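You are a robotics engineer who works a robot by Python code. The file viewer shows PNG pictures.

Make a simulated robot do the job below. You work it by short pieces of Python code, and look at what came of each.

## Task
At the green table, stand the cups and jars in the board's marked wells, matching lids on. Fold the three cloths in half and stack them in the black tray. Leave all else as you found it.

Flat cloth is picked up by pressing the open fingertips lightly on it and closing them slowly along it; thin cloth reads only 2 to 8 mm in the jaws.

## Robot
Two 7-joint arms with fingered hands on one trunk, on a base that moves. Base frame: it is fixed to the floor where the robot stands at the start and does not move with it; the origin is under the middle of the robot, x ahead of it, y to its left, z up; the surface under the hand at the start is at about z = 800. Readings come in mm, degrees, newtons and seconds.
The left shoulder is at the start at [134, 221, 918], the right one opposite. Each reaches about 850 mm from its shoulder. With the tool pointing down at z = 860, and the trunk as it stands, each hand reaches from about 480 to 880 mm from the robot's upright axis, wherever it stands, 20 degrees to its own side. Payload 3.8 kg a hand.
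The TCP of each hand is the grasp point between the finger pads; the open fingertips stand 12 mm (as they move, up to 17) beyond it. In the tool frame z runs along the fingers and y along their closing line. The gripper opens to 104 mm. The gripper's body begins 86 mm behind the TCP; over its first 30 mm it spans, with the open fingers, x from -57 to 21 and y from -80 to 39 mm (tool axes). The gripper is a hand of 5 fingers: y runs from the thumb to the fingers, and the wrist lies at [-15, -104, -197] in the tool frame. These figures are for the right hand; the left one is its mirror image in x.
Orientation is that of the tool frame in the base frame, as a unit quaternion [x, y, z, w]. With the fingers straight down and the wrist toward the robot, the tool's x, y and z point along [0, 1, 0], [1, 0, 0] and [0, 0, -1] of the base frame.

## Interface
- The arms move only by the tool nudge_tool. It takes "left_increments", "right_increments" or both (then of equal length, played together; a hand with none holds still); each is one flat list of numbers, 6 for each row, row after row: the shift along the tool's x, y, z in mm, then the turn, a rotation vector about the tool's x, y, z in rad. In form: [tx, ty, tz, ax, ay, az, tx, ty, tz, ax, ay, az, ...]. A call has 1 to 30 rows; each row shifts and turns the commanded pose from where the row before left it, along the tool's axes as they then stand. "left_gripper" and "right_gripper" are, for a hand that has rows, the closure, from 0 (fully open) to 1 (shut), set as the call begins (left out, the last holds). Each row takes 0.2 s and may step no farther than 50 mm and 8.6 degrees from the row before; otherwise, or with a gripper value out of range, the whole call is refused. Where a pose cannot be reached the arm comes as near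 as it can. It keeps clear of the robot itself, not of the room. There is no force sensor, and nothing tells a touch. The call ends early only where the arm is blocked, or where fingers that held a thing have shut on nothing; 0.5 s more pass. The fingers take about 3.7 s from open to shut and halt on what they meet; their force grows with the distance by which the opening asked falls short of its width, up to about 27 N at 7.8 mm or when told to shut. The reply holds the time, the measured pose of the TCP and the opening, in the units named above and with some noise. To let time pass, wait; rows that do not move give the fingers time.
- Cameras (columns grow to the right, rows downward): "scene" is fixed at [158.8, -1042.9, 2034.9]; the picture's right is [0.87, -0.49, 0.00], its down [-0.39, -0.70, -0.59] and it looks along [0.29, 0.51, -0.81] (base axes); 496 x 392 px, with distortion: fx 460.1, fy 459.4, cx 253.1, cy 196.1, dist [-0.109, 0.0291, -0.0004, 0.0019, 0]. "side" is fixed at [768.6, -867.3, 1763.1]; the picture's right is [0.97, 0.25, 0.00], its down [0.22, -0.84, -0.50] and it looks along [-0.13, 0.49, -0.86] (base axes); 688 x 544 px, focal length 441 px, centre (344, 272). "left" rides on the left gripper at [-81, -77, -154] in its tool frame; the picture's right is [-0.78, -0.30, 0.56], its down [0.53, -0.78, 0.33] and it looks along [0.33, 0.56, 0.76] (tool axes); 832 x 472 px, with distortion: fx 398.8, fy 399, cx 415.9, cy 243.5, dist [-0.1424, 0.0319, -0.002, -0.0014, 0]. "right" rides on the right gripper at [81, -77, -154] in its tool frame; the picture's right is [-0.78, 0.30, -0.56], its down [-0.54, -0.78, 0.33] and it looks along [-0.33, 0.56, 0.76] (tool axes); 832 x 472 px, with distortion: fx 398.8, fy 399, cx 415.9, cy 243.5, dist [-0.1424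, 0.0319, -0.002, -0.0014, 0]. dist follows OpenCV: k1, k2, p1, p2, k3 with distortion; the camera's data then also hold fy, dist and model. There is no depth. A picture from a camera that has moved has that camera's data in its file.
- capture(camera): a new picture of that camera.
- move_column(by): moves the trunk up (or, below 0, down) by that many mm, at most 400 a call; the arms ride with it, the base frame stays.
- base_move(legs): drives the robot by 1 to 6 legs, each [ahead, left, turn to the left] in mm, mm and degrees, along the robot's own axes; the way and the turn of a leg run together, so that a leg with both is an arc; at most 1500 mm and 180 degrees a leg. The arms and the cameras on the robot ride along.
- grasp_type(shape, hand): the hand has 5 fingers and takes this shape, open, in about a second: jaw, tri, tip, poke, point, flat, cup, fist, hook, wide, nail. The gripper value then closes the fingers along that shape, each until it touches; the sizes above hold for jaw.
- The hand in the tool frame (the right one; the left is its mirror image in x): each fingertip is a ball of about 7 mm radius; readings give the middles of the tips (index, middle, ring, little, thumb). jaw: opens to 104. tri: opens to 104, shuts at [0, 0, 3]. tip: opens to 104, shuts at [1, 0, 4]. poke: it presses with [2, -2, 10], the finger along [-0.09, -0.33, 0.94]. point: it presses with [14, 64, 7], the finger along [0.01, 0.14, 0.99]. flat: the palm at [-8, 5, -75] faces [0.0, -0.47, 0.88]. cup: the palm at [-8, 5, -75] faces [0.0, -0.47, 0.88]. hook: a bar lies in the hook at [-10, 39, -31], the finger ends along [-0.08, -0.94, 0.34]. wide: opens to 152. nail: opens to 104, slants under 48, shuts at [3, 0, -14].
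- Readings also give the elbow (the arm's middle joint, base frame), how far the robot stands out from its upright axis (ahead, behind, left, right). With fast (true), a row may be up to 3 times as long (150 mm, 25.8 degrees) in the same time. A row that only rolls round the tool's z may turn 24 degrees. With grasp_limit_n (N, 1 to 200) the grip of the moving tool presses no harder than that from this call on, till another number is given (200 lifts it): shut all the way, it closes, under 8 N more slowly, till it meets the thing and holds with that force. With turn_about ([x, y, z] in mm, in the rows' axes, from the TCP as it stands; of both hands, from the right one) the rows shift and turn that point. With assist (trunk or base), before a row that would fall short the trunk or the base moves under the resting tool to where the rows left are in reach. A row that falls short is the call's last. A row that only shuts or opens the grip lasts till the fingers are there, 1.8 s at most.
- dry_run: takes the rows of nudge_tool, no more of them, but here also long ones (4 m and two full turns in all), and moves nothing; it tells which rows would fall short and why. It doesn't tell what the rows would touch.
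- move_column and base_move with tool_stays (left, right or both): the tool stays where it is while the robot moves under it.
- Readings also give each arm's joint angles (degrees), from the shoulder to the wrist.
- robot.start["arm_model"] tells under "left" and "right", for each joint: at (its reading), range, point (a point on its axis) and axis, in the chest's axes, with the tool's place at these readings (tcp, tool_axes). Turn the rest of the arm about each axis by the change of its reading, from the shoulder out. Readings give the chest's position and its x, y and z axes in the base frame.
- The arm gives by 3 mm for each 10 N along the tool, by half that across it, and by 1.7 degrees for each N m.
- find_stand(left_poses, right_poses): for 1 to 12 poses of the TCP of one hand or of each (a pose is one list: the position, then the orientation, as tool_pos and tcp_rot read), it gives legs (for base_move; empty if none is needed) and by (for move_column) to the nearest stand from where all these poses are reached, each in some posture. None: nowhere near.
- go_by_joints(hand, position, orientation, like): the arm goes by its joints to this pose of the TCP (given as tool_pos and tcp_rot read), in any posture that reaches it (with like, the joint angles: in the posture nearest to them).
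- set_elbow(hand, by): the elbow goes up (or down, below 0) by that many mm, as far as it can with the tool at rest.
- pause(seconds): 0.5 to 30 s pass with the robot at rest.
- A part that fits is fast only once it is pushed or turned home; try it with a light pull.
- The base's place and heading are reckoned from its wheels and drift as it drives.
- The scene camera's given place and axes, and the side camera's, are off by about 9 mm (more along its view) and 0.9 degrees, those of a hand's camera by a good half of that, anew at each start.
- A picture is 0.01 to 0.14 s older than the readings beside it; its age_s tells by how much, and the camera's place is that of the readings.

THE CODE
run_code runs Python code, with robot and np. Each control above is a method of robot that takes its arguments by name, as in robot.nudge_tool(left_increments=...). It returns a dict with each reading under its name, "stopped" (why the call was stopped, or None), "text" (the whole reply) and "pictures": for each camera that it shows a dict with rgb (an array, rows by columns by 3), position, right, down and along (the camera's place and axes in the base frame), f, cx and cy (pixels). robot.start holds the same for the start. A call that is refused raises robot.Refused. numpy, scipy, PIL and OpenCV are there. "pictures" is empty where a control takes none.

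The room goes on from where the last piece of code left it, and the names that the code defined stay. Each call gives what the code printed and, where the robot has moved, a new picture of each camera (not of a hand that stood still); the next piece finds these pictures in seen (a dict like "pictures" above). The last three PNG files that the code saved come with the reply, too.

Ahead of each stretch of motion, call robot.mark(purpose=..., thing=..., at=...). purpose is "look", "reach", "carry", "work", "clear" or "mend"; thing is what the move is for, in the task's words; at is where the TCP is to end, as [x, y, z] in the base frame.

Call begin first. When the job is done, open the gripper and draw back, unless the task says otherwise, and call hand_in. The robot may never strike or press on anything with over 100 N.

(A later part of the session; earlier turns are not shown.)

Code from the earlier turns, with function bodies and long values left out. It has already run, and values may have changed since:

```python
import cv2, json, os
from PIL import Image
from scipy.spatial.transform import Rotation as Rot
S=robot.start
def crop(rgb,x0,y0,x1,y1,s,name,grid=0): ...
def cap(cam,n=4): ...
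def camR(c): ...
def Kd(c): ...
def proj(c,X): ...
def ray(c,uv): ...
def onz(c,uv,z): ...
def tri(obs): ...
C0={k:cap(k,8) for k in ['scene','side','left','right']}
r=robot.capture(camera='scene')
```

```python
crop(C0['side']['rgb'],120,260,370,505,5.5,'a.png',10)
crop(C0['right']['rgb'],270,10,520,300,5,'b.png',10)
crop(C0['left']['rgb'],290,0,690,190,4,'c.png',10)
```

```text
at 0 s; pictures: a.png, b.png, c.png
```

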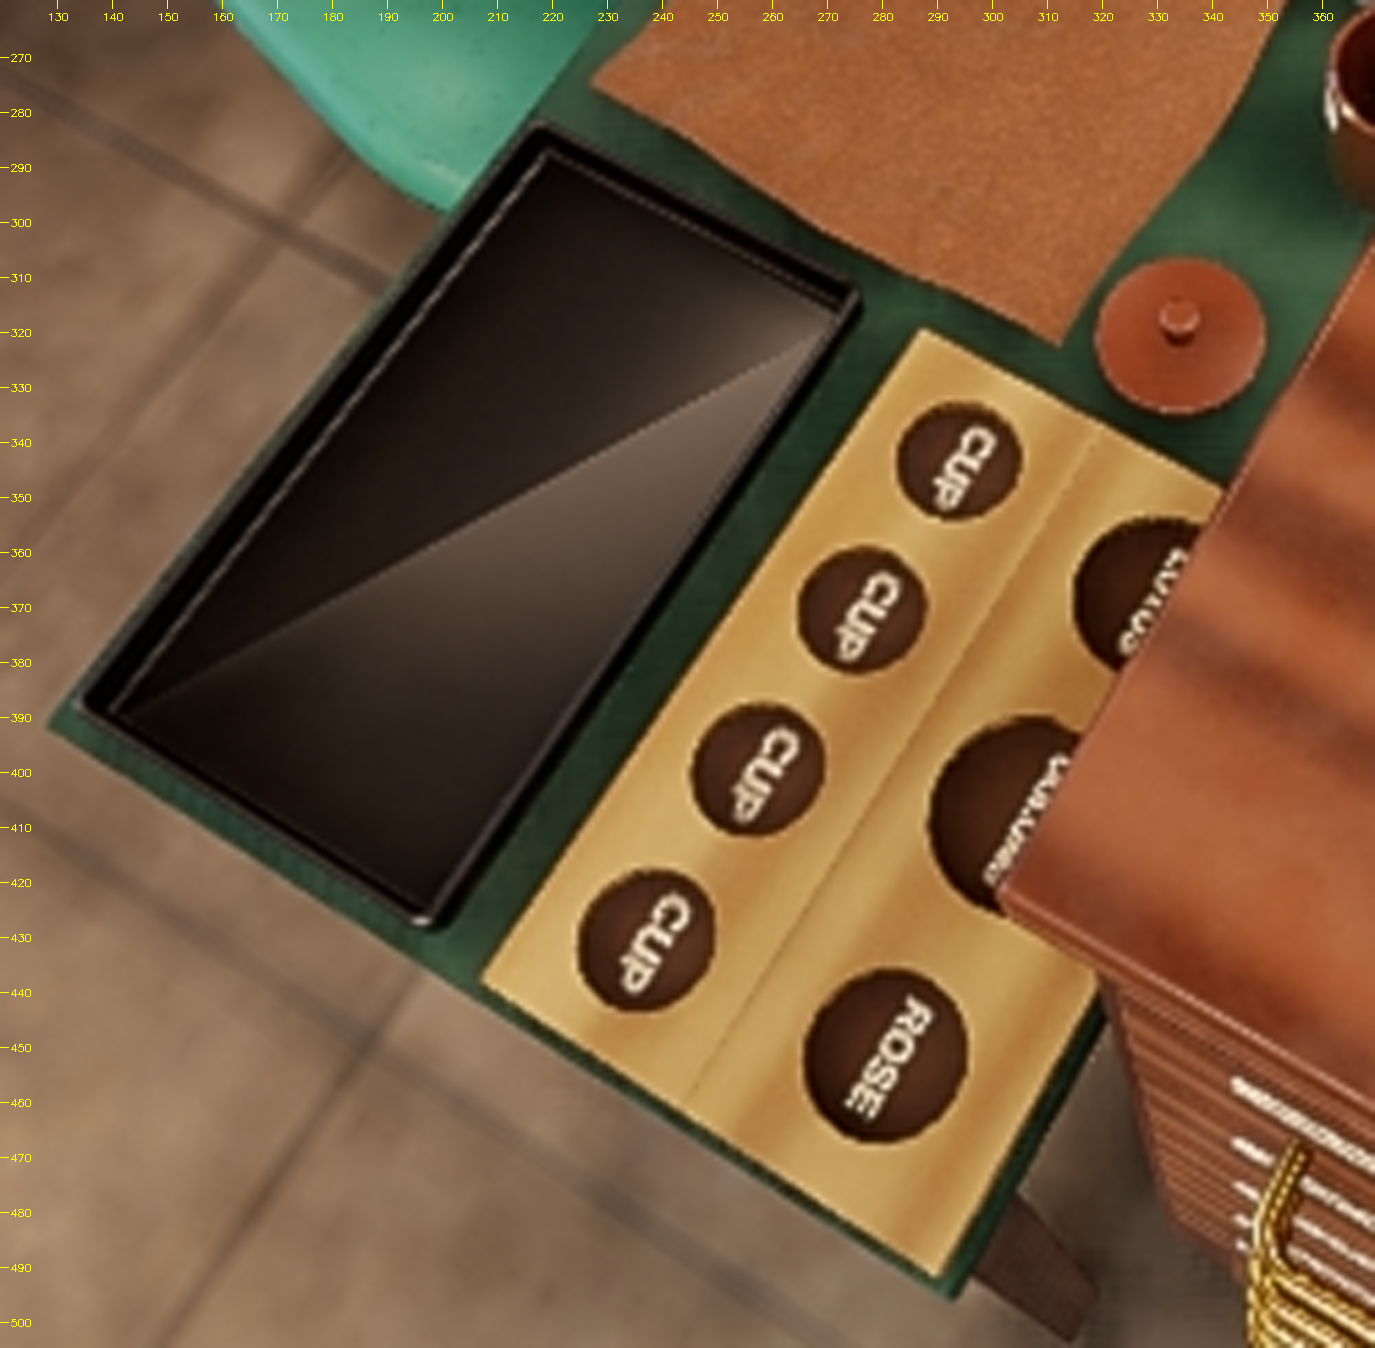

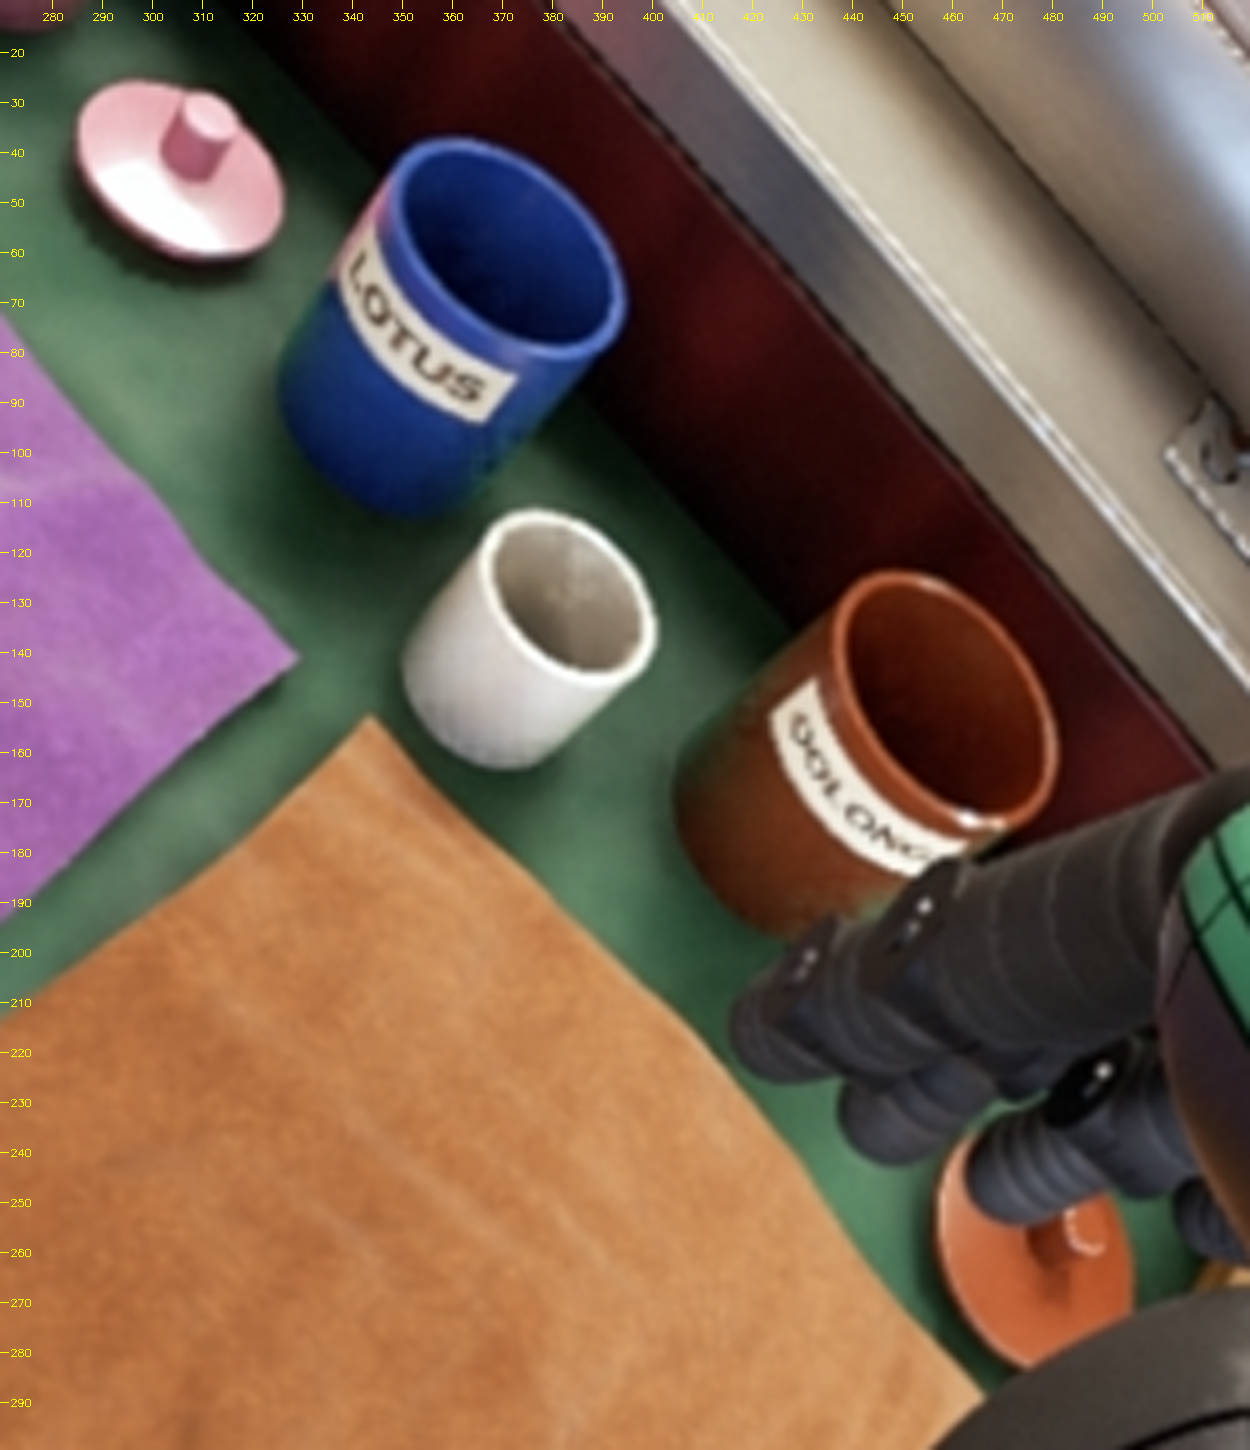

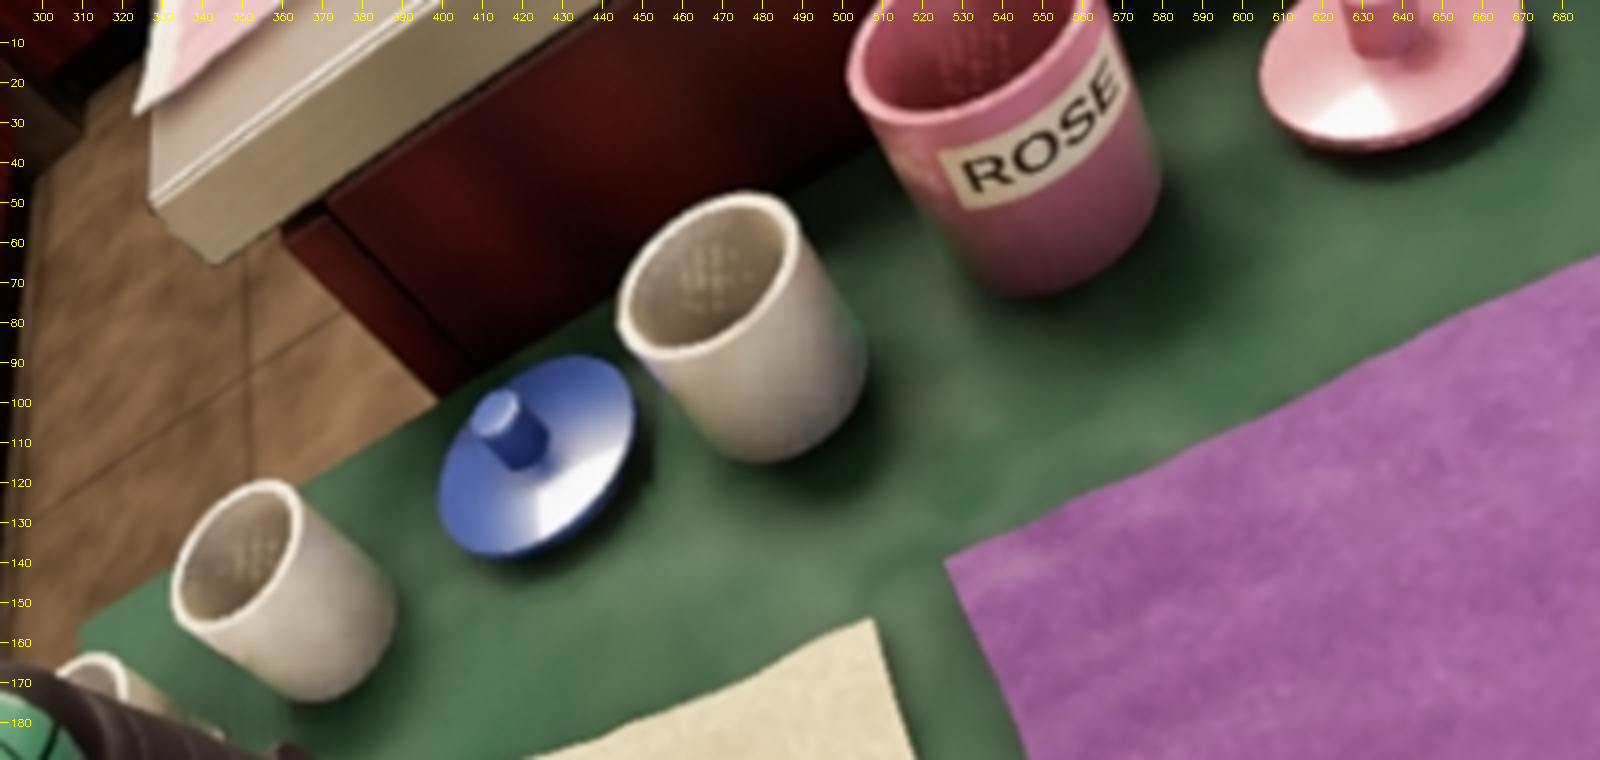

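```python
from scipy.optimize import least_squares
def px(x0,y0,s): return lambda X,Y:(x0+X/s-0.5,y0+Y/s-0.5)
sa=px(155,65,7); sc=px(195,215,7); db=px(270,85,6); da=px(120,260,5.5); ra=px(0,0,2.5); rb=px(270,10,5); la=px(280,0,2.5); lc=px(290,0,4)
OBS={
'crNL':{'scene':sa(93,190)},
'crFL':{'scene':sa(533,115),'side':db(1037,199)},
'crFR':{'scene':sa(634,420),'side':db(831,518),'left':la(570,386)},
'crNR':{'scene':sa(156,500),'side':db(380,327),'left':la(737,1161)},
'puNL':{'scene':sa(172,525),'side':db(368,352),'left':la(809,1133)},
'puFL':{'scene':sa(648,437),'side':db(822,541),'left':la(614,350)},
'puFR':{'scene':sa(771,803),'side':db(574,922),'right':ra(825,354)},
'puNR':{'scene':sa(251,905),'side':db(91,695),'right':ra(358,707)},
'orNL':{'scene':sa(271,937),'side':db(75,730),'right':ra(413,740)},
'orFL':{'scene':sa(793,833),'side':db(558,961),'right':ra(861,382)},
'orFR':{'scene':sa(941,1279),'side':da(1061,348)},
'orNR':{'scene':sc(90,349),'side':da(589,85)},
'tNL':{'scene':sa(55,190),'side':db(585,30)},
'tFL':{'scene':sa(770,66),'side':db(1313,290)},
'cup1':{'scene':sa(631,88),'side':db(1126,212)},
'cup2':{'scene':sa(706,148),'side':db(1128,311),'left':lc(237,556)},
'cup3':{'scene':sa(780,326),'side':db(1009,513),'left':lc(709,276)},
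'cup4':{'scene':sa(880,786),'side':db(628,968),'right':rb(567,598)},
'rose':{'scene':sa(846,400),'side':db(975,611)},
'lotus':{'scene':sa(921,625),'side':db(797,850),'right':rb(506,249)},
'oolong':{'scene':sa(1030,864),'side':db(640,1127),'right':rb(944,700)},
'kblue':{'scene':sa(771,260),'side':db(1087,455),'left':lc(496,412)},
'kpink':{'side':db(864,773),'right':rb(210,116)},
'korange':{'side':da(1179,316),'right':rb(1085,1222)},
'bNL':{'scene':sc(567,289),'side':da(922,326)},
'bNR':{'scene':sc(790,978),'side':da(480,979)},
'bFR':{'scene':sc(1282,845),'side':da(938,1277)},
'w1':{'scene':sc(701,354),'side':da(959,461)},
'w2':{'scene':sc(753,506),'side':da(862,610)},
'w3':{'scene':sc(810,670),'side':da(758,770)},
'w4':{'scene':sc(869,839),'side':da(646,940)},
'wR':{'scene':sc(1103,752),'side':da(886,1056)},
'trNL':{'scene':sc(107,392),'side':da(537,122)},
'trFL':{'scene':sc(495,308),'side':da(860,293)},
'trFR':{'scene':sc(712,972),'side':da(428,926)},
'trNR':{'scene':sc(280,1092),'side':da(74,708)},
'cabL':{'scene':px(150,60,4)(782,385),'side':db(748,1055)},
'cabR':{'scene':px(150,60,4)(985,785),'side':da(998,890)},
}
for k,o in OBS.items():
    if len(o)>1:
        X,e=tri([(C0[c],uv) for c,uv in o.items()]); print(k,X,e)
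def tipsW(S,h):
    R=Rot.from_quat(S[h+'_tcp_rot']); return np.array(S[h+'_tool_pos'])+R.apply(np.array(S[h+'_fingertips']))
for h in ['left','right']:
    print(h,proj(C0[h],tipsW(S,h)))
    print(proj(C0['scene'],tipsW(S,h)),proj(C0['side'],tipsW(S,h)))
```

```text
crFL [783.2 257.5 837. ] [array([0.1, 0.5]), array([ 0.3, -0.7])]
crFR [723.4  43.1 806.5] [array([-1.8,  1.1]), array([1.1, 0.4]), array([-2.6, -4.9])]
crNR [478.8 102.5 819.4] [array([-0.5,  0.6]), array([ 0.2, -0.8]), array([-0.1, -4.1])]
puNL [478.5  83.  819.8] [array([-0.7,  0.4]), array([ 0.3, -0.5]), array([ 0.4, -4.3])]
puFL [721.9  23.7 811. ] [array([-1.7,  1.2]), array([1.1, 0.2]), array([-3., -5.])]
puFR [ 658.8 -219.9  812.1] [array([-1.2,  0.3]), array([ 1.4, -0.1]), array([1.9, 0.9])]
puNR [ 414.9 -153.6  813.2] [array([-0.7,  0.1]), array([ 1.2, -0.4]), array([2.8, 2.4])]
orNL [ 414.8 -174.2  812.2] [array([-1. ,  0.1]), array([ 1.4, -0.3]), array([3.3, 2.4])]
orFL [ 657.7 -241.3  812.6] [array([-1.4,  0.5]), array([ 1.7, -0.2]), array([2.3, 0.9])]
orFR [ 592.9 -488.4  819. ] [array([-0., -0.]), array([-0. ,  0.1])]
orNR [ 351.2 -420.1  818.8] [array([-0.1, -0.1]), array([-0. ,  0.1])]
tNL [526.2 351.3 819.5] [array([0.2, 0.9]), array([ 0.4, -1.2])]
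tFL [926.6 236.3 829.8] [array([0.1, 0.6]), array([ 0.4, -0.8])]
cup1 [826.  219.3 868.3] [array([0. , 0.2]), array([ 0.1, -0.2])]
cup2 [841.7 175.9 844.1] [array([-1.8,  1.5]), array([1.4, 0.7]), array([-4.3, -3.9])]
cup3 [805.2  30.3 845.6] [array([-1.7,  1.5]), array([1.5, 0.3]), array([-3.5, -4.5])]
cup4 [ 691.2 -262.1  850. ] [array([-1.6,  0.7]), array([ 1.9, -0.1]), array([2.3, 0.3])]
rose [794.2 -66.6 885.5] [array([0.1, 0.4]), array([ 0.2, -0.6])]
lotus [ 748.  -204.   875.3] [array([-1.5,  0.6]), array([ 1.8, -0.2]), array([2.2, 0.4])]
oolong [ 714.9 -351.4  877.6] [array([-1.6,  0.5]), array([2.1, 0. ]), array([2.1, 0.8])]
kblue [837.   94.6 827.8] [array([-1.8,  1.3]), array([1.6, 0.2]), array([-2.4, -3.7])]
kpink [ 763.7 -125.7  836.5] [array([ 0.4, -0.7]), array([0.4, 1.8])]
korange [ 641.2 -463.1  829.3] [array([ 1.4, -0.8]), array([0.6, 2.8])]
bNL [ 537.1 -500.7  835.3] [array([-0.1, -0.2]), array([-0. ,  0.3])]
bNR [ 461.5 -788.8  826.2] [array([-0.8, -0.9]), array([-0.3,  1.7])]
bFR [ 654.8 -839.6  825.4] [array([-1. , -0.9]), array([-0.1,  2.1])]
w1 [ 570.3 -553.6  834.4] [array([-0.2, -0.3]), array([-0.1,  0.5])]
w2 [ 552.4 -621.8  832.7] [array([-0.3, -0.4]), array([-0.1,  0.6])]
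w3 [ 534.4 -691.2  830.6] [array([-0.5, -0.6]), array([-0.1,  1. ])]
w4 [ 516.3 -760.1  830.6] [array([-0.6, -0.7]), array([-0.2,  1.2])]
wR [ 614.8 -776.   831.2] [array([-0.7, -0.8]), array([-0.1,  1.5])]
trNL [ 345.3 -452.4  839.2] [array([0., 0.]), array([ 0., -0.])]
trFL [ 506.6 -492.5  833.3] [array([-0.2, -0.3]), array([-0.1,  0.4])]
trFR [ 436.5 -775.1  830.7] [array([-0.3, -0.4]), array([-0.1,  0.7])]
trNR [ 273.7 -736.5  835.7] [array([-0.4, -0.6]), array([-0.2,  0.9])]
cabL [ 751.1 -472.1 1135.1] [array([-0., -0.]), array([-0. ,  0.1])]
cabR [ 679.2 -763.3 1130.2] [array([-1.3, -1.4]), array([-0.3,  3.2])]
left [[398.6 223.4]
 [374.  239.2]
 [347.5 252. ]
 [309.1 259.7]
 [461.5 446.4]]
[[207.9  99.2]
 [206.1  96.2]
 [204.1  92.5]
 [201.1  86.7]
 [176.7 109.1]] [[381.6 114.6]
 [383.6 110.5]
 [385.3 105.3]
 [385.7  96.4]
 [341.  105.3]]
right [[434.5 220.7]
 [455.3 235.4]
 [482.4 250.3]
 [525.2 255.1]
 [368.5 442.1]]
[[217.8 173.8]
 [220.7 177.8]
 [223.4 181.4]
 [224.8 180.8]
 [180.6 191.1]] [[280.6 187.5]
 [278.8 193.4]
 [275.6 198.4]
 [271.  197.2]
 [229.6 178.5]]
at 0 s; pictures: none, as the robot has not moved
```

```python
def mark(c,pts,x0,y0,x1,y1,s,name=None,grid=10,rad=None,col=(255,0,0)):
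    im=np.ascontiguousarray(cv2.resize(c['rgb'][y0:y1,x0:x1],None,fx=s,fy=s,interpolation=cv2.INTER_CUBIC))
    if pts is not None and len(pts):
        pts=np.atleast_2d(pts); uv=proj(c,pts)
        for p,X in zip(uv,pts):
            q=(int(round((p[0]-x0+.5)*s)),int(round((p[1]-y0+.5)*s)))
            if abs(q[0])>1e5 or abs(q[1])>1e5: continue
            cv2.circle(im,q,1,col,-1)
            if rad: cv2.circle(im,q,int(rad*c['f']/np.dot(X-c['position'],c['along'])*s),col,1)
    if grid:
        for x in range((x0//grid+1)*grid,x1,grid):
            X=int((x-x0+0.5)*s); cv2.line(im,(X,0),(X,8),(255,255,0),1); cv2.putText(im,str(x),(X-10,20),cv2.FONT_HERSHEY_SIMPLEX,0.35,(255,255,0),1)
        for y in range((y0//grid+1)*grid,y1,grid):
            Y=int((y-y0+0.5)*s); cv2.line(im,(0,Y),(8,Y),(255,255,0),1); cv2.putText(im,str(y),(10,Y+4),cv2.FONT_HERSHEY_SIMPLEX,0.35,(255,255,0),1)
    if name: Image.fromarray(im).save(name)
    return im
def gam(im,g=0.6): return (255*(im/255.)**g).astype(np.uint8)
T=np.r_[tipsW(S,'left'),tipsW(S,'right')]
a=mark(C0['scene'],T,165,70,225,120,10,rad=7); b=mark(C0['scene'],T,172,150,232,200,10,rad=7)
c=mark(C0['side'],T,332,75,392,125,10,rad=7); d=mark(C0['side'],T,230,160,290,210,10,rad=7)
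Image.fromarray(gam(np.vstack([np.hstack([a,b]),np.hstack([c,d])]))).save('a.png')
a=mark(C0['left'],T[:5],280,180,500,472,3,rad=7); b=mark(C0['right'],T[5:],330,180,550,472,3,rad=7)
Image.fromarray(gam(np.hstack([a,b]))).save('b.png')
```

```text
at 0 s; pictures: a.png, b.png
```

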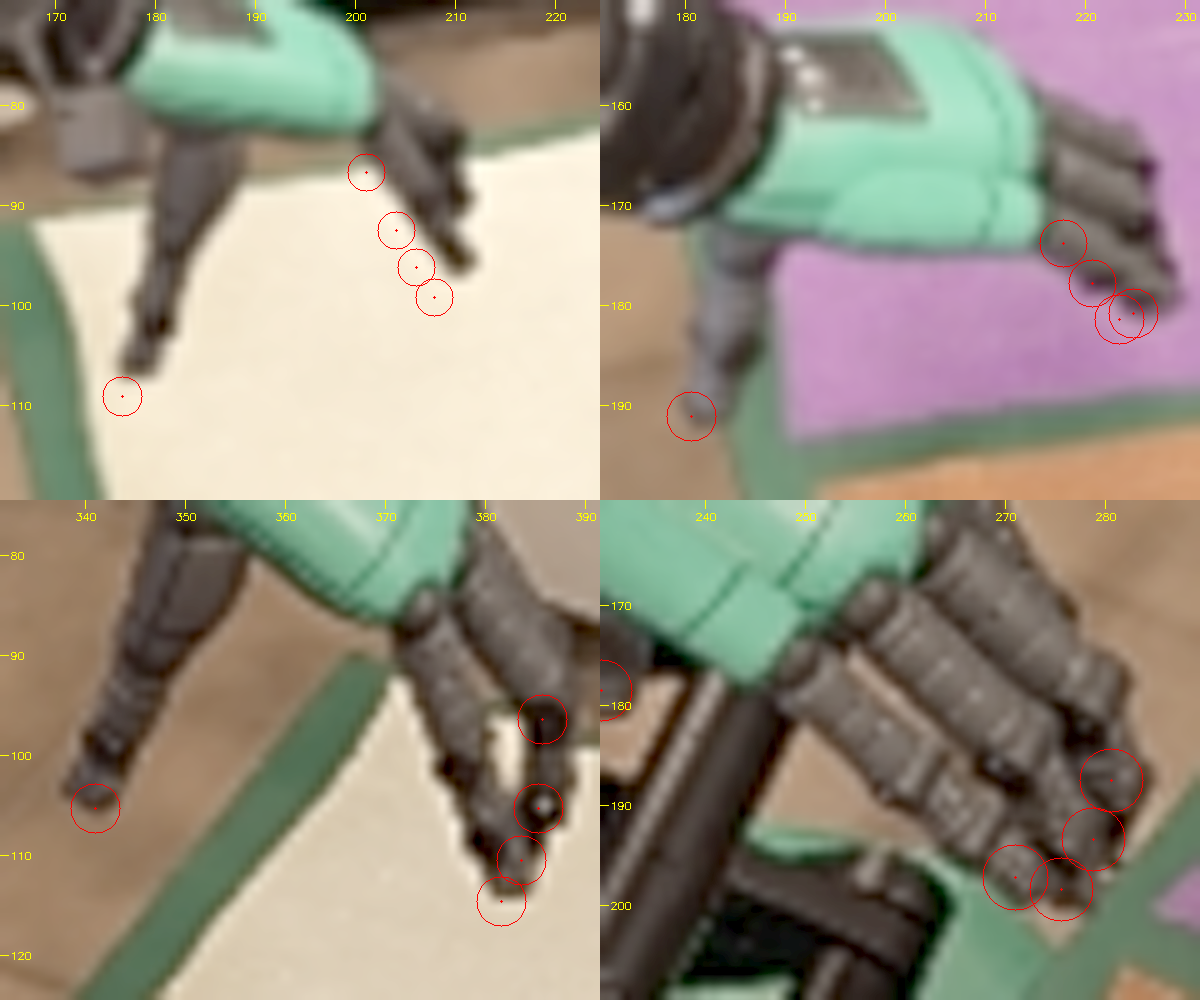

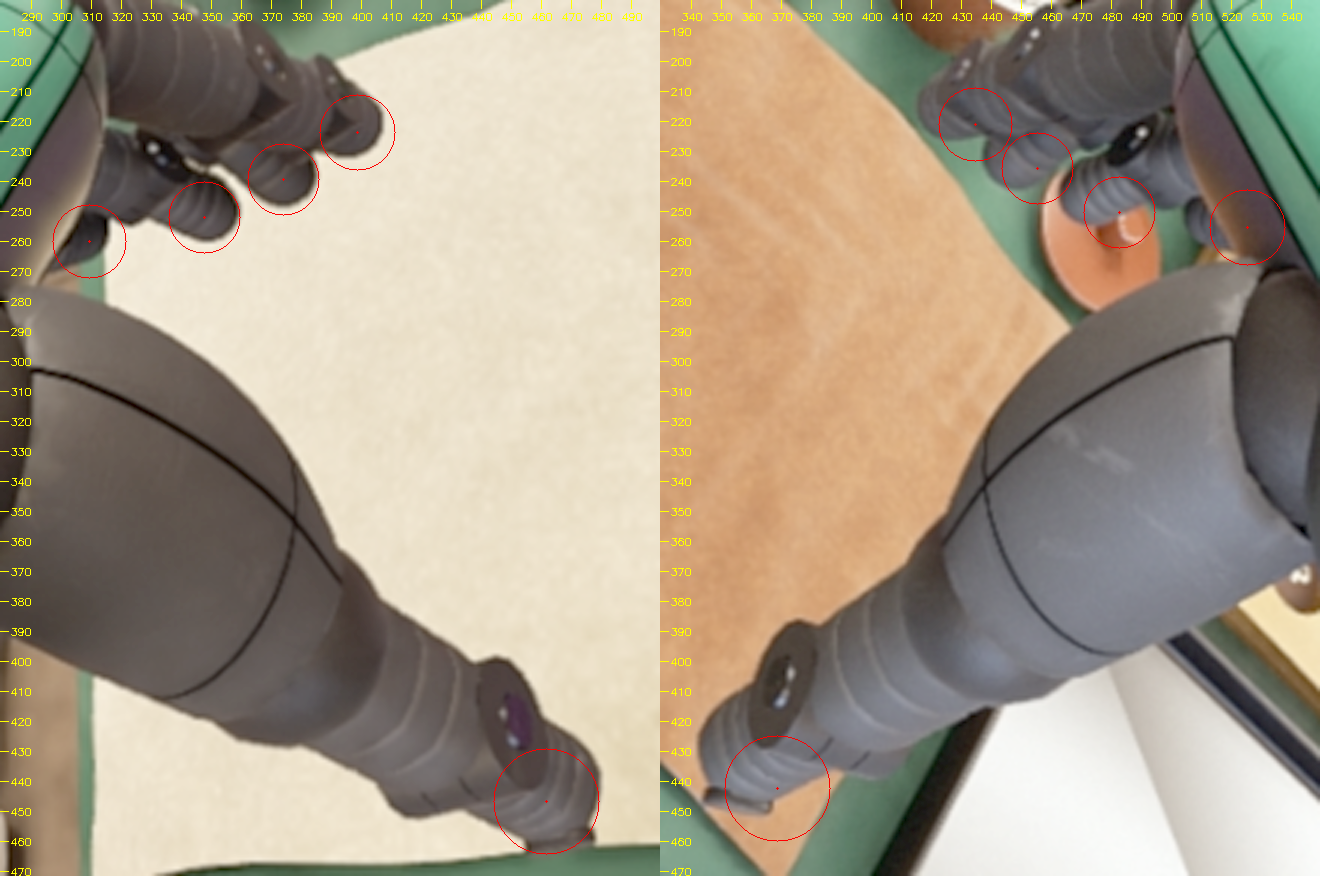

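```python
TIPOBS=[('left','left',0,(396.3,220.5)),('left','left',1,(374,237)),('left','left',2,(348.5,249)),('left','left',4,(463,445)),
('right','right',0,(426,215.3)),('right','right',1,(448,232)),('right','right',2,(473.5,244)),('right','right',4,(358,434)),
('scene','left',0,(210.2,95.2)),('scene','left',4,(178.5,105.3)),('scene','right',4,(182.1,190.2)),('scene','right',3,(227,178.7)),
('side','left',0,(382.3,112)),('side','left',4,(340.5,103)),('side','right',3,(271,197)),('side','right',2,(275.7,198))]
NOMT={'right':np.array([[6,59,3],[-11,59,4],[-28,60,0],[-43,57,-19],[0,-60,2.]])}
NOMT['left']=NOMT['right']*[-1,1,1]
def adj(c,p):
    R=camR(c); R2=R@Rot.from_rotvec(np.radians(p[3:6])).as_matrix()
    q=dict(c); q['position']=c['position']+R@p[:3]; q['right'],q['down'],q['along']=R2.T; return q
names=[k for k in OBS if len(OBS[k])>1]
X0=np.array([tri([(C0[c],uv) for c,uv in OBS[k].items()])[0] for k in names])
cams=['scene','side','left','right']
groups={'cloth':[k for k in names if k[:2] in('cr','pu','or')],'board':['bNL','bNR','bFR','w1','w2','w3','w4','wR'],'cup':['cup1','cup2','cup3','cup4'],'tray':['trNL','trFL','trFR','trNR']}
def unpack(v):
    cp={c:v[6*i:6*i+6] for i,c in enumerate(cams)}; ao={'left':v[24:27],'right':v[27:30]}; return cp,ao,v[30:].reshape(-1,3)
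def res(v):
    cp,ao,X=unpack(v); r=[]
    cc={c:adj(C0[c],cp[c]) for c in cams}
    for h in ao: cc[h]['position']=cc[h]['position']+ao[h]
    for k,x in zip(names,X):
        for c,uv in OBS[k].items(): r+=list((proj(cc[c],x)[0]-uv)/(0.4 if k[:2] not in('tr','ca','tN','tF','ko') else 0.9))
    for c,h,i,uv in TIPOBS:
        x=np.array(S[h+'_tool_pos'])+Rot.from_quat(S[h+'_tcp_rot']).apply(NOMT[h][i])+ao[h]
        r+=list((proj(cc[c],x)[0]-uv)/(1.5 if c==h else 0.7))
    for c in cams:
        s=[5,5,8,.55,.55,.55] if c in('scene','side') else [3,3,4,.4,.4,.4]
        r+=list(cp[c]/s)
    for h in ao: r+=list(ao[h]/2.5)
    for g,ks in groups.items():
        z=np.array([X[names.index(k),2] for k in ks]); r+=list((z-z.mean())/(1.0 if g=='cloth' else 0.4))
    return np.array(r)
sol=least_squares(res,np.r_[np.zeros(30),X0.ravel()],loss='soft_l1')
CP,AO,X=unpack(sol.x); print(sol.cost); np.set_printoptions(precision=2); print(CP,AO); np.set_printoptions(precision=1)
PT=dict(zip(names,X))
CC={c:adj(C0[c],CP[c]) for c in cams}
for h in AO: CC[h]['position']=CC[h]['position']+AO[h]
for k in names: print(k,PT[k],[np.round(proj(CC[c],PT[k])[0]-uv,1) for c,uv in OBS[k].items()])
for c,h,i,uv in TIPOBS:
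    x=np.array(S[h+'_tool_pos'])+Rot.from_quat(S[h+'_tcp_rot']).apply(NOMT[h][i])+AO[h]; print(c,h,i,proj(CC[c],x)[0]-uv)
```

```text
26.066558638168438
{'scene': array([-2.43,  2.02,  4.21, -0.17, -0.12, -0.27]), 'side': array([ 1.94, -0.24, -4.74, -0.21, -0.02, -0.06]), 'left': array([ 0.46,  1.94,  0.42,  0.2 , -0.01,  0.42]), 'right': array([ 4.71,  1.18, -3.78, -0.37, -0.09, -0.56])} {'left': array([ 0.82, -0.43,  4.98]), 'right': array([-0.73,  0.33, -3.52])}
crFL [786.1 287.1 805.6] [array([-0.3,  0. ]), array([0.2, 0.2])]
crFR [722.   43.2 803.8] [array([-0.2, -0.4]), array([-0. , -0.3]), array([ 0.1, -0.1])]
crNR [476.  109.7 805.1] [array([ 0.2, -0.1]), array([-0.3, -0.1]), array([-0., -0.])]
puNL [475.7  89.2 805.5] [array([ 0.1, -0.1]), array([-0.2,  0.3]), array([-0.,  0.])]
puFL [721.4  23.4 806.5] [array([0.2, 0. ]), array([0.1, 0.2]), array([0. , 0.1])]
puFR [ 656.9 -221.1  805.7] [array([0.3, 0. ]), array([-0.1,  0.1]), array([-0.1, -0. ])]
puNR [ 411.4 -154.2  805.2] [array([ 0.1, -0.2]), array([-0., -0.]), array([0., 0.])]
orNL [ 410.9 -174.9  805. ] [array([-0.3, -0.2]), array([ 0.1, -0.1]), array([0.1, 0. ])]
orFL [ 655.7 -242.5  806. ] [array([-0. ,  0.2]), array([0.2, 0.1]), array([-0.1,  0. ])]
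orFR [ 592.2 -486.   805.1] [array([0.7, 0.1]), array([-0.2, -0.3])]
orNR [ 347.  -417.7  805.3] [array([ 0. , -0.1]), array([-0.,  0.])]
tNL [522.3 372.2 795.2] [array([0.1, 0.3]), array([ 0.1, -0.2])]
tFL [933.5 265.3 798.6] [array([0. , 0.1]), array([ 0. , -0.1])]
cup1 [829.2 243.1 843.7] [array([ 0.1, -0.8]), array([-0.2,  0.2])]
cup2 [838.8 173.5 843.6] [array([-0.,  0.]), array([-0.4,  0.2]), array([-0.2, -0.1])]
cup3 [803.6  28.9 843.7] [array([0.1, 0.2]), array([-0., -0.]), array([-0., -0.])]
cup4 [ 689.3 -263.4  843.8] [array([-0.1,  0.4]), array([0.1, 0.2]), array([-0.1, -0.1])]
rose [797.4 -48.5 860. ] [array([0. , 0.1]), array([ 0. , -0.1])]
lotus [ 746.1 -204.4  869.1] [array([-0.1,  0.2]), array([0., 0.]), array([ 0. , -0.1])]
oolong [ 712.9 -352.8  873.4] [array([-0.1,  0.1]), array([ 0.2, -0.2]), array([0. , 0.1])]
kblue [835.4  93.6 827.1] [array([ 0. , -0.3]), array([ 0.3, -0.5]), array([0.3, 0.1])]
kpink [ 765.7 -125.8  829.2] [array([ 0., -0.]), array([0., 0.])]
korange [ 642.2 -467.2  826.6] [array([ 0.7, -0.3]), array([0.1, 0.4])]
bNL [ 535.2 -496.7  817.3] [array([-0.1,  0.3]), array([ 0.2, -0.1])]
bNR [ 460.  -790.3  817.3] [array([-0.1, -0.5]), array([-0.1,  0.2])]
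bFR [ 655.3 -840.9  817.2] [array([ 0.3, -0.6]), array([-0.3,  0. ])]
w1 [ 569.1 -550.6  817.3] [array([-0. ,  0.2]), array([ 0.1, -0.1])]
w2 [ 551.  -620.4  817.3] [array([0.1, 0.2]), array([ 0.1, -0.1])]
w3 [ 533.  -691.1  817.3] [array([-0., -0.]), array([-0.,  0.])]
w4 [ 514.8 -761.   817.3] [array([-0.1,  0.2]), array([ 0.1, -0. ])]
wR [ 614.7 -776.6  817.3] [array([-0. ,  0.1]), array([ 0., -0.])]
trNL [ 340.7 -449.4  823.5] [array([-0.2,  0.3]), array([ 0.3, -0. ])]
trFL [ 504.7 -491.6  823.5] [array([ 0.6, -0.4]), array([-0.5, -0.1])]
trFR [ 434.9 -777.4  823.5] [array([0.6, 0. ]), array([-0.3, -0.4])]
trNR [ 269.5 -738.   823.5] [array([-0.5,  0.3]), array([0.5, 0.2])]
cabL [ 753.3 -463.1 1117.7] [array([-0. , -0.1]), array([-0.,  0.])]
cabR [ 679.4 -761.3 1118.7] [array([-0.7, -0.9]), array([-0. ,  0.6])]
left left 0 [-0.5 -0.3]
left left 1 [0.3 0.6]
left left 2 [-0.5  1. ]
left left 4 [ 0.4 -0.4]
right right 0 [ 1.  -0.5]
right right 1 [0.4 0. ]
right right 2 [1.  0.2]
right right 4 [-0.9 -0.4]
scene left 0 [0.1 0.3]
scene left 4 [0.  0.4]
scene right 4 [-0.2 -0.5]
scene right 3 [-0.6  0.9]
side left 0 [-0.1  0.1]
side left 4 [ 0.2 -0.1]
side right 3 [-0.2  0.2]
side right 2 [ 0. -0.]
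at 0 s; pictures: none, as the robot has not moved
```

```python
d=PT['w1']-PT['w4']; print(np.degrees(np.arctan2(-d[0],d[1])))
for a,b in [('bNL','bNR'),('trNL','trNR'),('crFL','orFR'),('crNR','orNR')]:
    d=PT[a]-PT[b]; print(a,b,np.degrees(np.arctan2(-d[0],d[1])),np.linalg.norm(d))
TH=np.radians(-14.5); U=np.array([np.cos(TH),np.sin(TH),0]); V=np.array([-np.sin(TH),np.cos(TH),0]); Z=np.array([0,0,1.])
RT=np.stack([U,V,Z],1)
def toT(X): return np.array(X)@RT
def toW(X): return np.array(X,float)@RT.T
PT['crNL']=onz(CC['scene'],OBS['crNL']['scene'],805.3)[0]
PT['wL']=onz(CC['scene'],sc(933,323),817.3)[0]; PT['wO']=onz(CC['scene'],sc(1014,529),817.3)[0]; PT['bFL']=onz(CC['scene'],sc(1016,186),817.3)[0]
for k in PT: print(k,toT(PT[k]))
def circ(c,r,z=None,n=60):
    t=np.linspace(0,2*np.pi,n,endpoint=False); return np.c_[c[0]+r*np.cos(t),c[1]+r*np.sin(t),np.full(n,c[2] if z is None else z)]
def rad_from(c,uvs,ctr,z=None):
    P=onz(c,uvs,ctr[2] if z is None else z); return np.linalg.norm(P[:,:2]-ctr[:2],axis=1)
print('cup4',rad_from(CC['right'],[rb(478,560),rb(535,508),rb(657,628),rb(592,687)],PT['cup4']))
print('cup3',rad_from(CC['left'],[lc(617,320),lc(745,191),lc(801,240),lc(670,361)],PT['cup3']))
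print('lotus',rad_from(CC['right'],[rb(386,200),rb(455,138),rb(627,295),rb(560,361)],PT['lotus']))
print('oolong',rad_from(CC['right'],[rb(832,640),rb(895,570),rb(1057,750),rb(990,830)],PT['oolong']))
print('rose',rad_from(CC['left'],[lc(847,75),lc(920,125),lc(1040,70)],PT['rose']), rad_from(CC['side'],[db(909,611),db(1040,611),db(975,564),db(975,659)],PT['rose']))
print('w1',rad_from(CC['side'],[da(895,461),da(1023,461),da(959,401),da(959,522)],PT['w1']))
print('w4',rad_from(CC['side'],[da(576,940),da(716,940),da(646,868),da(646,1013)],PT['w4']))
print('wR',rad_from(CC['side'],[da(803,1056),da(969,1056),da(886,968),da(886,1144)],PT['wR']))
print('wL',rad_from(CC['scene'],[sc(855,323),sc(1011,323),sc(933,254),sc(933,393)],PT['wL']))
print('wO',rad_from(CC['scene'],[sc(924,529),sc(1105,529),sc(1014,446),sc(1014,613)],PT['wO']))
for z in [808,810,812,815]:
    print(z,'pink',rad_from(CC['right'],[rb(76,145),rb(135,79),rb(285,200),rb(225,259)],PT['kpink'],z),
      'blue',rad_from(CC['left'],[lc(438,500),lc(585,355),lc(635,410),lc(490,557)],PT['kblue'],z),
      'or',rad_from(CC['side'],[da(1095,335),da(1266,335),da(1180,257),da(1180,414)],PT['korange'],z))
print('knob',rad_from(CC['right'],[rb(182,108),rb(238,125)],PT['kpink']),rad_from(CC['left'],[lc(471,420),lc(521,402)],PT['kblue']))
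```

```text
-14.475741339010856
bNL bNR -14.370727463667892 303.06326231187205
trNL trNR -13.852782585794113 297.29350822961095
crFL orFR -14.08232827592902 797.0221156514408
crNR orNR -13.741819236213587 543.0010284056776
crFL [689.2 474.7 805.6]
crFR [688.2 222.6 803.8]
crNR [433.4 225.4 805.1]
puNL [438.2 205.5 805.5]
puFL [692.6 203.3 806.5]
puFR [691.4 -49.6 805.7]
puNR [436.8 -46.3 805.2]
orNL [441.6 -66.4 805. ]
orFL [695.6 -70.6 806. ]
orFR [ 695.  -322.3  805.1]
orNR [ 440.6 -317.5  805.3]
tNL [412.5 491.1 795.2]
tFL [837.4 490.6 798.6]
cup1 [742.  443.  843.7]
cup2 [768.6 378.  843.6]
cup3 [770.7 229.1 843.7]
cup4 [733.3 -82.4 843.8]
rose [784.1 152.7 860. ]
lotus [773.5 -11.  869.1]
oolong [ 778.5 -163.1  873.4]
kblue [785.3 299.8 827.1]
kpink [772.8  69.9 829.2]
korange [ 738.8 -291.5  826.6]
bNL [ 642.5 -346.9  817.3]
bNR [ 643.2 -650.   817.3]
bFR [ 844.9 -650.1  817.2]
w1 [ 688.8 -390.5  817.3]
w2 [ 688.8 -462.7  817.3]
w3 [ 689.  -535.6  817.3]
w4 [ 688.9 -607.9  817.3]
wR [ 789.6 -597.9  817.3]
trNL [ 442.4 -349.8  823.5]
trFL [ 611.8 -349.6  823.5]
trFR [ 615.7 -643.8  823.5]
trNR [ 445.7 -647.1  823.5]
cabL [ 845.2 -259.8 1117.7]
cabR [ 848.4 -567.  1118.7]
crNL [433.6 475.6 805.3]
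wL [ 788.8 -400.8  817.3]
wO [ 789.  -499.   817.3]
bFL [ 846.7 -346.3  817.3]
cup4 [24.  25.3 25.7 24.5]
cup3 [25.3 25.3 23.9 24.3]
lotus [31.8 33.5 34.3 32.7]
oolong [35.  37.6 38.1 36. ]
rose [29.  29.3 27.7] [29.5 28.9 27.5 27.8]
w1 [26.6 26.3 26.4 26.5]
w4 [26.5 25.9 26.3 26. ]
wR [30.5 30.3 30.7 29.7]
wL [33.2 33.3 33.6 33.2]
wO [36.9 37.4 37.6 36.9]
808 pink [27.8 31.6 29.9 27.6] blue [33.2 32.3 31.5 33.2] or [38.2 35.3 35.6 37.6]
810 pink [28.6 29.7 28.8 29.1] blue [31.9 31.  32.7 34.3] or [38.1 35.3 34.7 38.4]
812 pink [29.7 27.9 27.8 30.8] blue [30.7 29.9 34.  35.6] or [38.  35.4 33.7 39.2]
815 pink [31.5 25.5 26.7 33.4] blue [29.3 28.5 36.1 37.7] or [38.  35.5 32.3 40.4]
knob [7.5 7.6] [8.7 7.7]
at 0 s; pictures: none, as the robot has not moved
```

```python
import time
def G(c,g=0.55):
    q=dict(c); q['rgb']=gam(c['rgb'],g); return q
mark(G(CC['right']),None,440,0,832,340,3.5,'a.png',20)
mark(G(CC['scene']),None,260,50,440,392,4,'b.png',20)
mark(G(CC['scene'],0.7),None,0,0,260,392,3.5,'c.png',20)
```

```text
at 0 s; pictures: a.png, b.png, c.png
```

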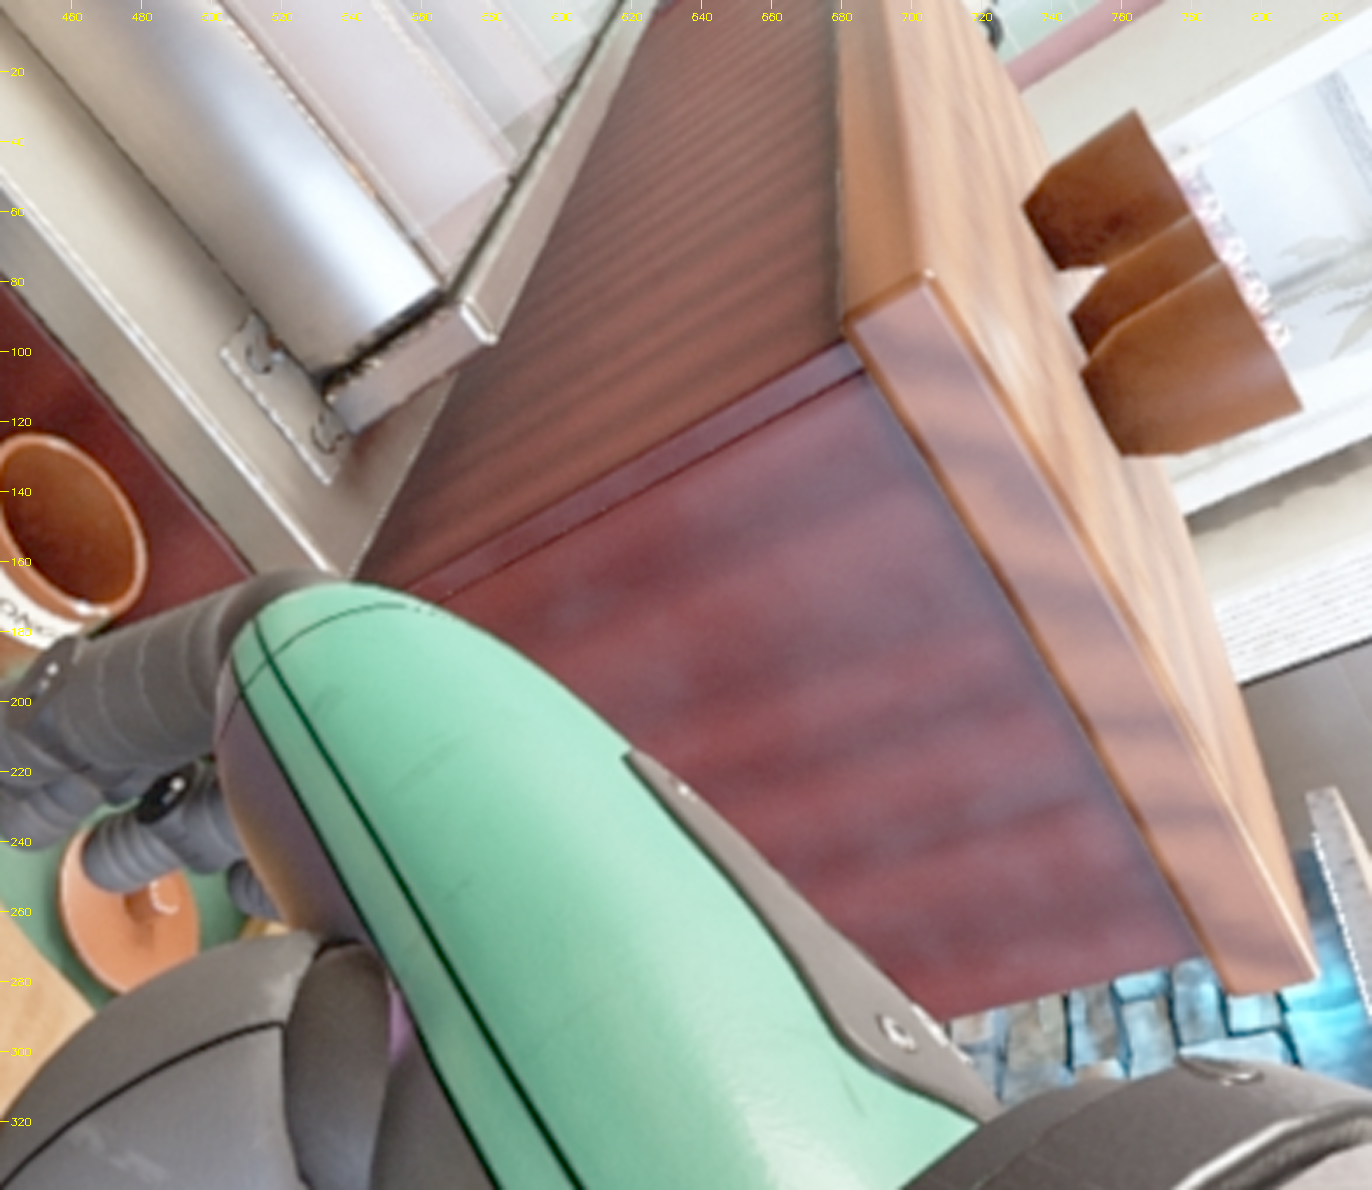

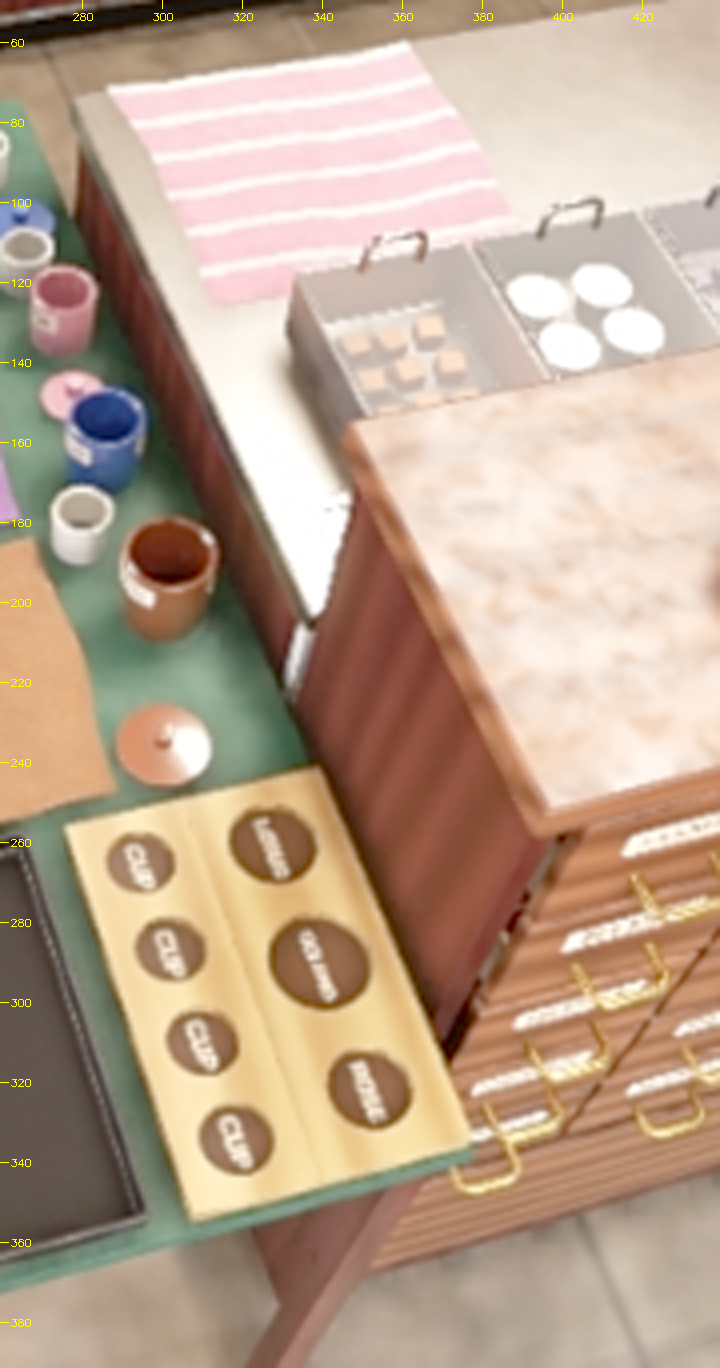

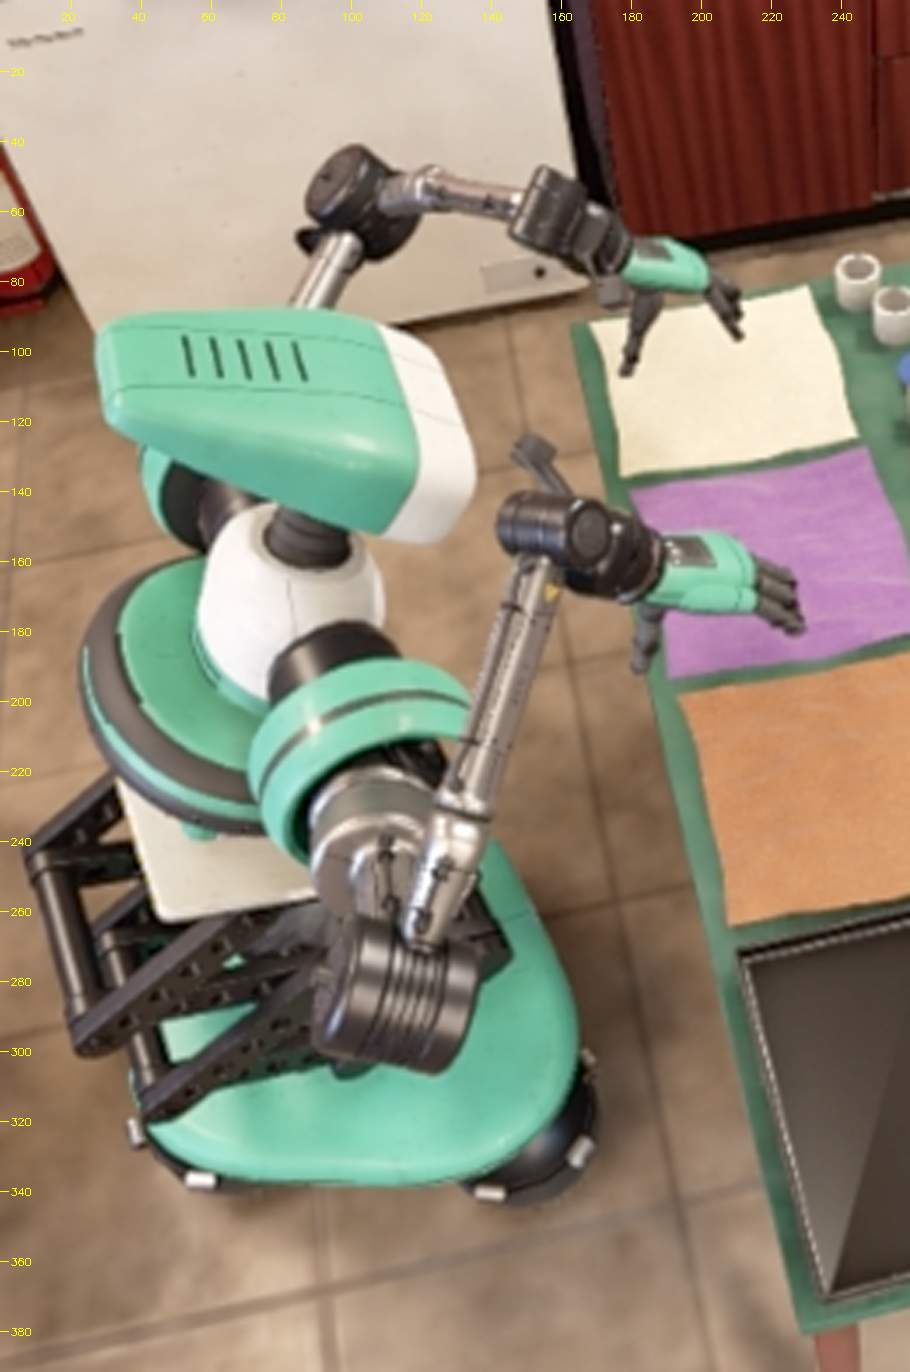

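```python
r1=px(440,0,3.5); s1=px(260,50,4); s2=px(0,0,3.5)
def onplaneT(c,uv,axis,val):
    v=toT(ray(c,uv)); p=toT(c['position']); t=(val-p[axis])/v[:,axis]; return p+v*t[:,None]
for n,o in {'topL':[(CC['right'],r1(930,275)),(CC['scene'],s1(353,425)),(CC['side'],db(748,1057))],
 'topR':[(CC['right'],r1(1316,973)),(CC['scene'],s1(545,810)),(CC['side'],da(1002,888))],
 'cntR':[(CC['scene'],s1(310,622)),(CC['right'],r1(345,585))],
 'cntL':[(CC['scene'],s1(75,97)),(CC['left'],lc(150,205))],
 'towel':[(CC['scene'],s1(108,88)),(CC['left'],lc(135,113)),(CC['side'],(500,138))]}.items():
    X_,e=tri(o); print(n,toT(X_),e)
# vertical edges of the cabinet body: intersect planes
def vedge(obs):
    A=[];b=[]
    for c,uvs in obs:
        v=toT(ray(c,uvs)); p=toT(c['position'])
        for w in v:
            n=np.array([-w[1],w[0]]);n/=np.linalg.norm(n);A.append(n);b.append(n@p[:2])
    x=np.linalg.lstsq(np.array(A),np.array(b),rcond=None)[0]; return x,np.array(A)@x-b
print(vedge([(CC['right'],[r1(845,340),r1(400,588)]),(CC['scene'],[s1(357,505),s1(300,700)])]))
print(vedge([(CC['right'],[r1(1200,957),r1(935,1020)]),(CC['scene'],[s1(555,860),s1(445,1045)])]))
print('counter edge',onplaneT(CC['side'],[db(870,1105),db(1310,312),db(1100,680)],2,900))
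print('fridge',onplaneT(CC['scene'],[s2(585,293),s2(400,330)],2,30))
print('base front',onz(CC['scene'],[s2(580,1020),s2(500,850)],250),onz(CC['scene'],[s2(600,1130)],100))
print('leg',onplaneT(CC['scene'],[sc(265,1160),sc(355,1145)],2,700))
print('table corners',onplaneT(CC['side'],[da(47,724),da(955,1300)],2,803),onplaneT(CC['scene'],[sa(55,190),sa(770,66),sc(233,1150)],2,803))
print('side stuff',onplaneT(CC['side'],[(18,101),(135,12)],2,750),onplaneT(CC['side'],[(117,225)],2,0))
```

```text
topL [ 847.9 -265.9 1124. ] [array([ 0.7, -1.1]), array([-0.6, -0.1]), array([0.2, 1.1])]
topR [ 850.  -564.1 1122.1] [array([ 1. , -0.2]), array([-0.2,  0.9]), array([ 1.1, -0.7])]
cntR [ 858.8 -261.6  894.4] [array([ 0.4, -1.2]), array([-0.6,  2.7])]
cntL [854.8 363.3 895.9] [array([0. , 0.1]), array([-0.3, -0.1])]
towel [886.1 361.1 904.5] [array([-0.1, -0.4]), array([0.4, 0. ]), array([-0.1,  0.4])]
(array([ 861.8, -273.7]), array([ 1.4, -1.4,  1.5, -1.5]))
(array([ 874.5, -563.6]), array([ 1.2, -1.2,  1.8, -1.8]))
counter edge [[ 855.6 -126.8  900. ]
 [ 854.4  356.9  900. ]
 [ 852.9  108.3  900. ]]
fridge [[ 450.8 1475.1   30. ]
 [  99.4 1463.4   30. ]]
base front [[ 222.7 -163.7  250. ]
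 [ 223.5  104.1  250. ]] [[ 191.7 -239.7  100. ]]
leg [[ 438.5 -638.7  700. ]
 [ 474.9 -641.7  700. ]]
table corners [[ 428.4 -657.3  803. ]
 [ 853.  -653.   803. ]] [[ 412.5  484.   803. ]
 [ 835.9  485.9  803. ]
 [ 425.8 -657.8  803. ]]
side stuff [[-627.3  -96.   750. ]
 [-648.4  502.9  750. ]] [[-639.5  -76.9   -0. ]]
at 0 s; pictures: none, as the robot has not moved
```

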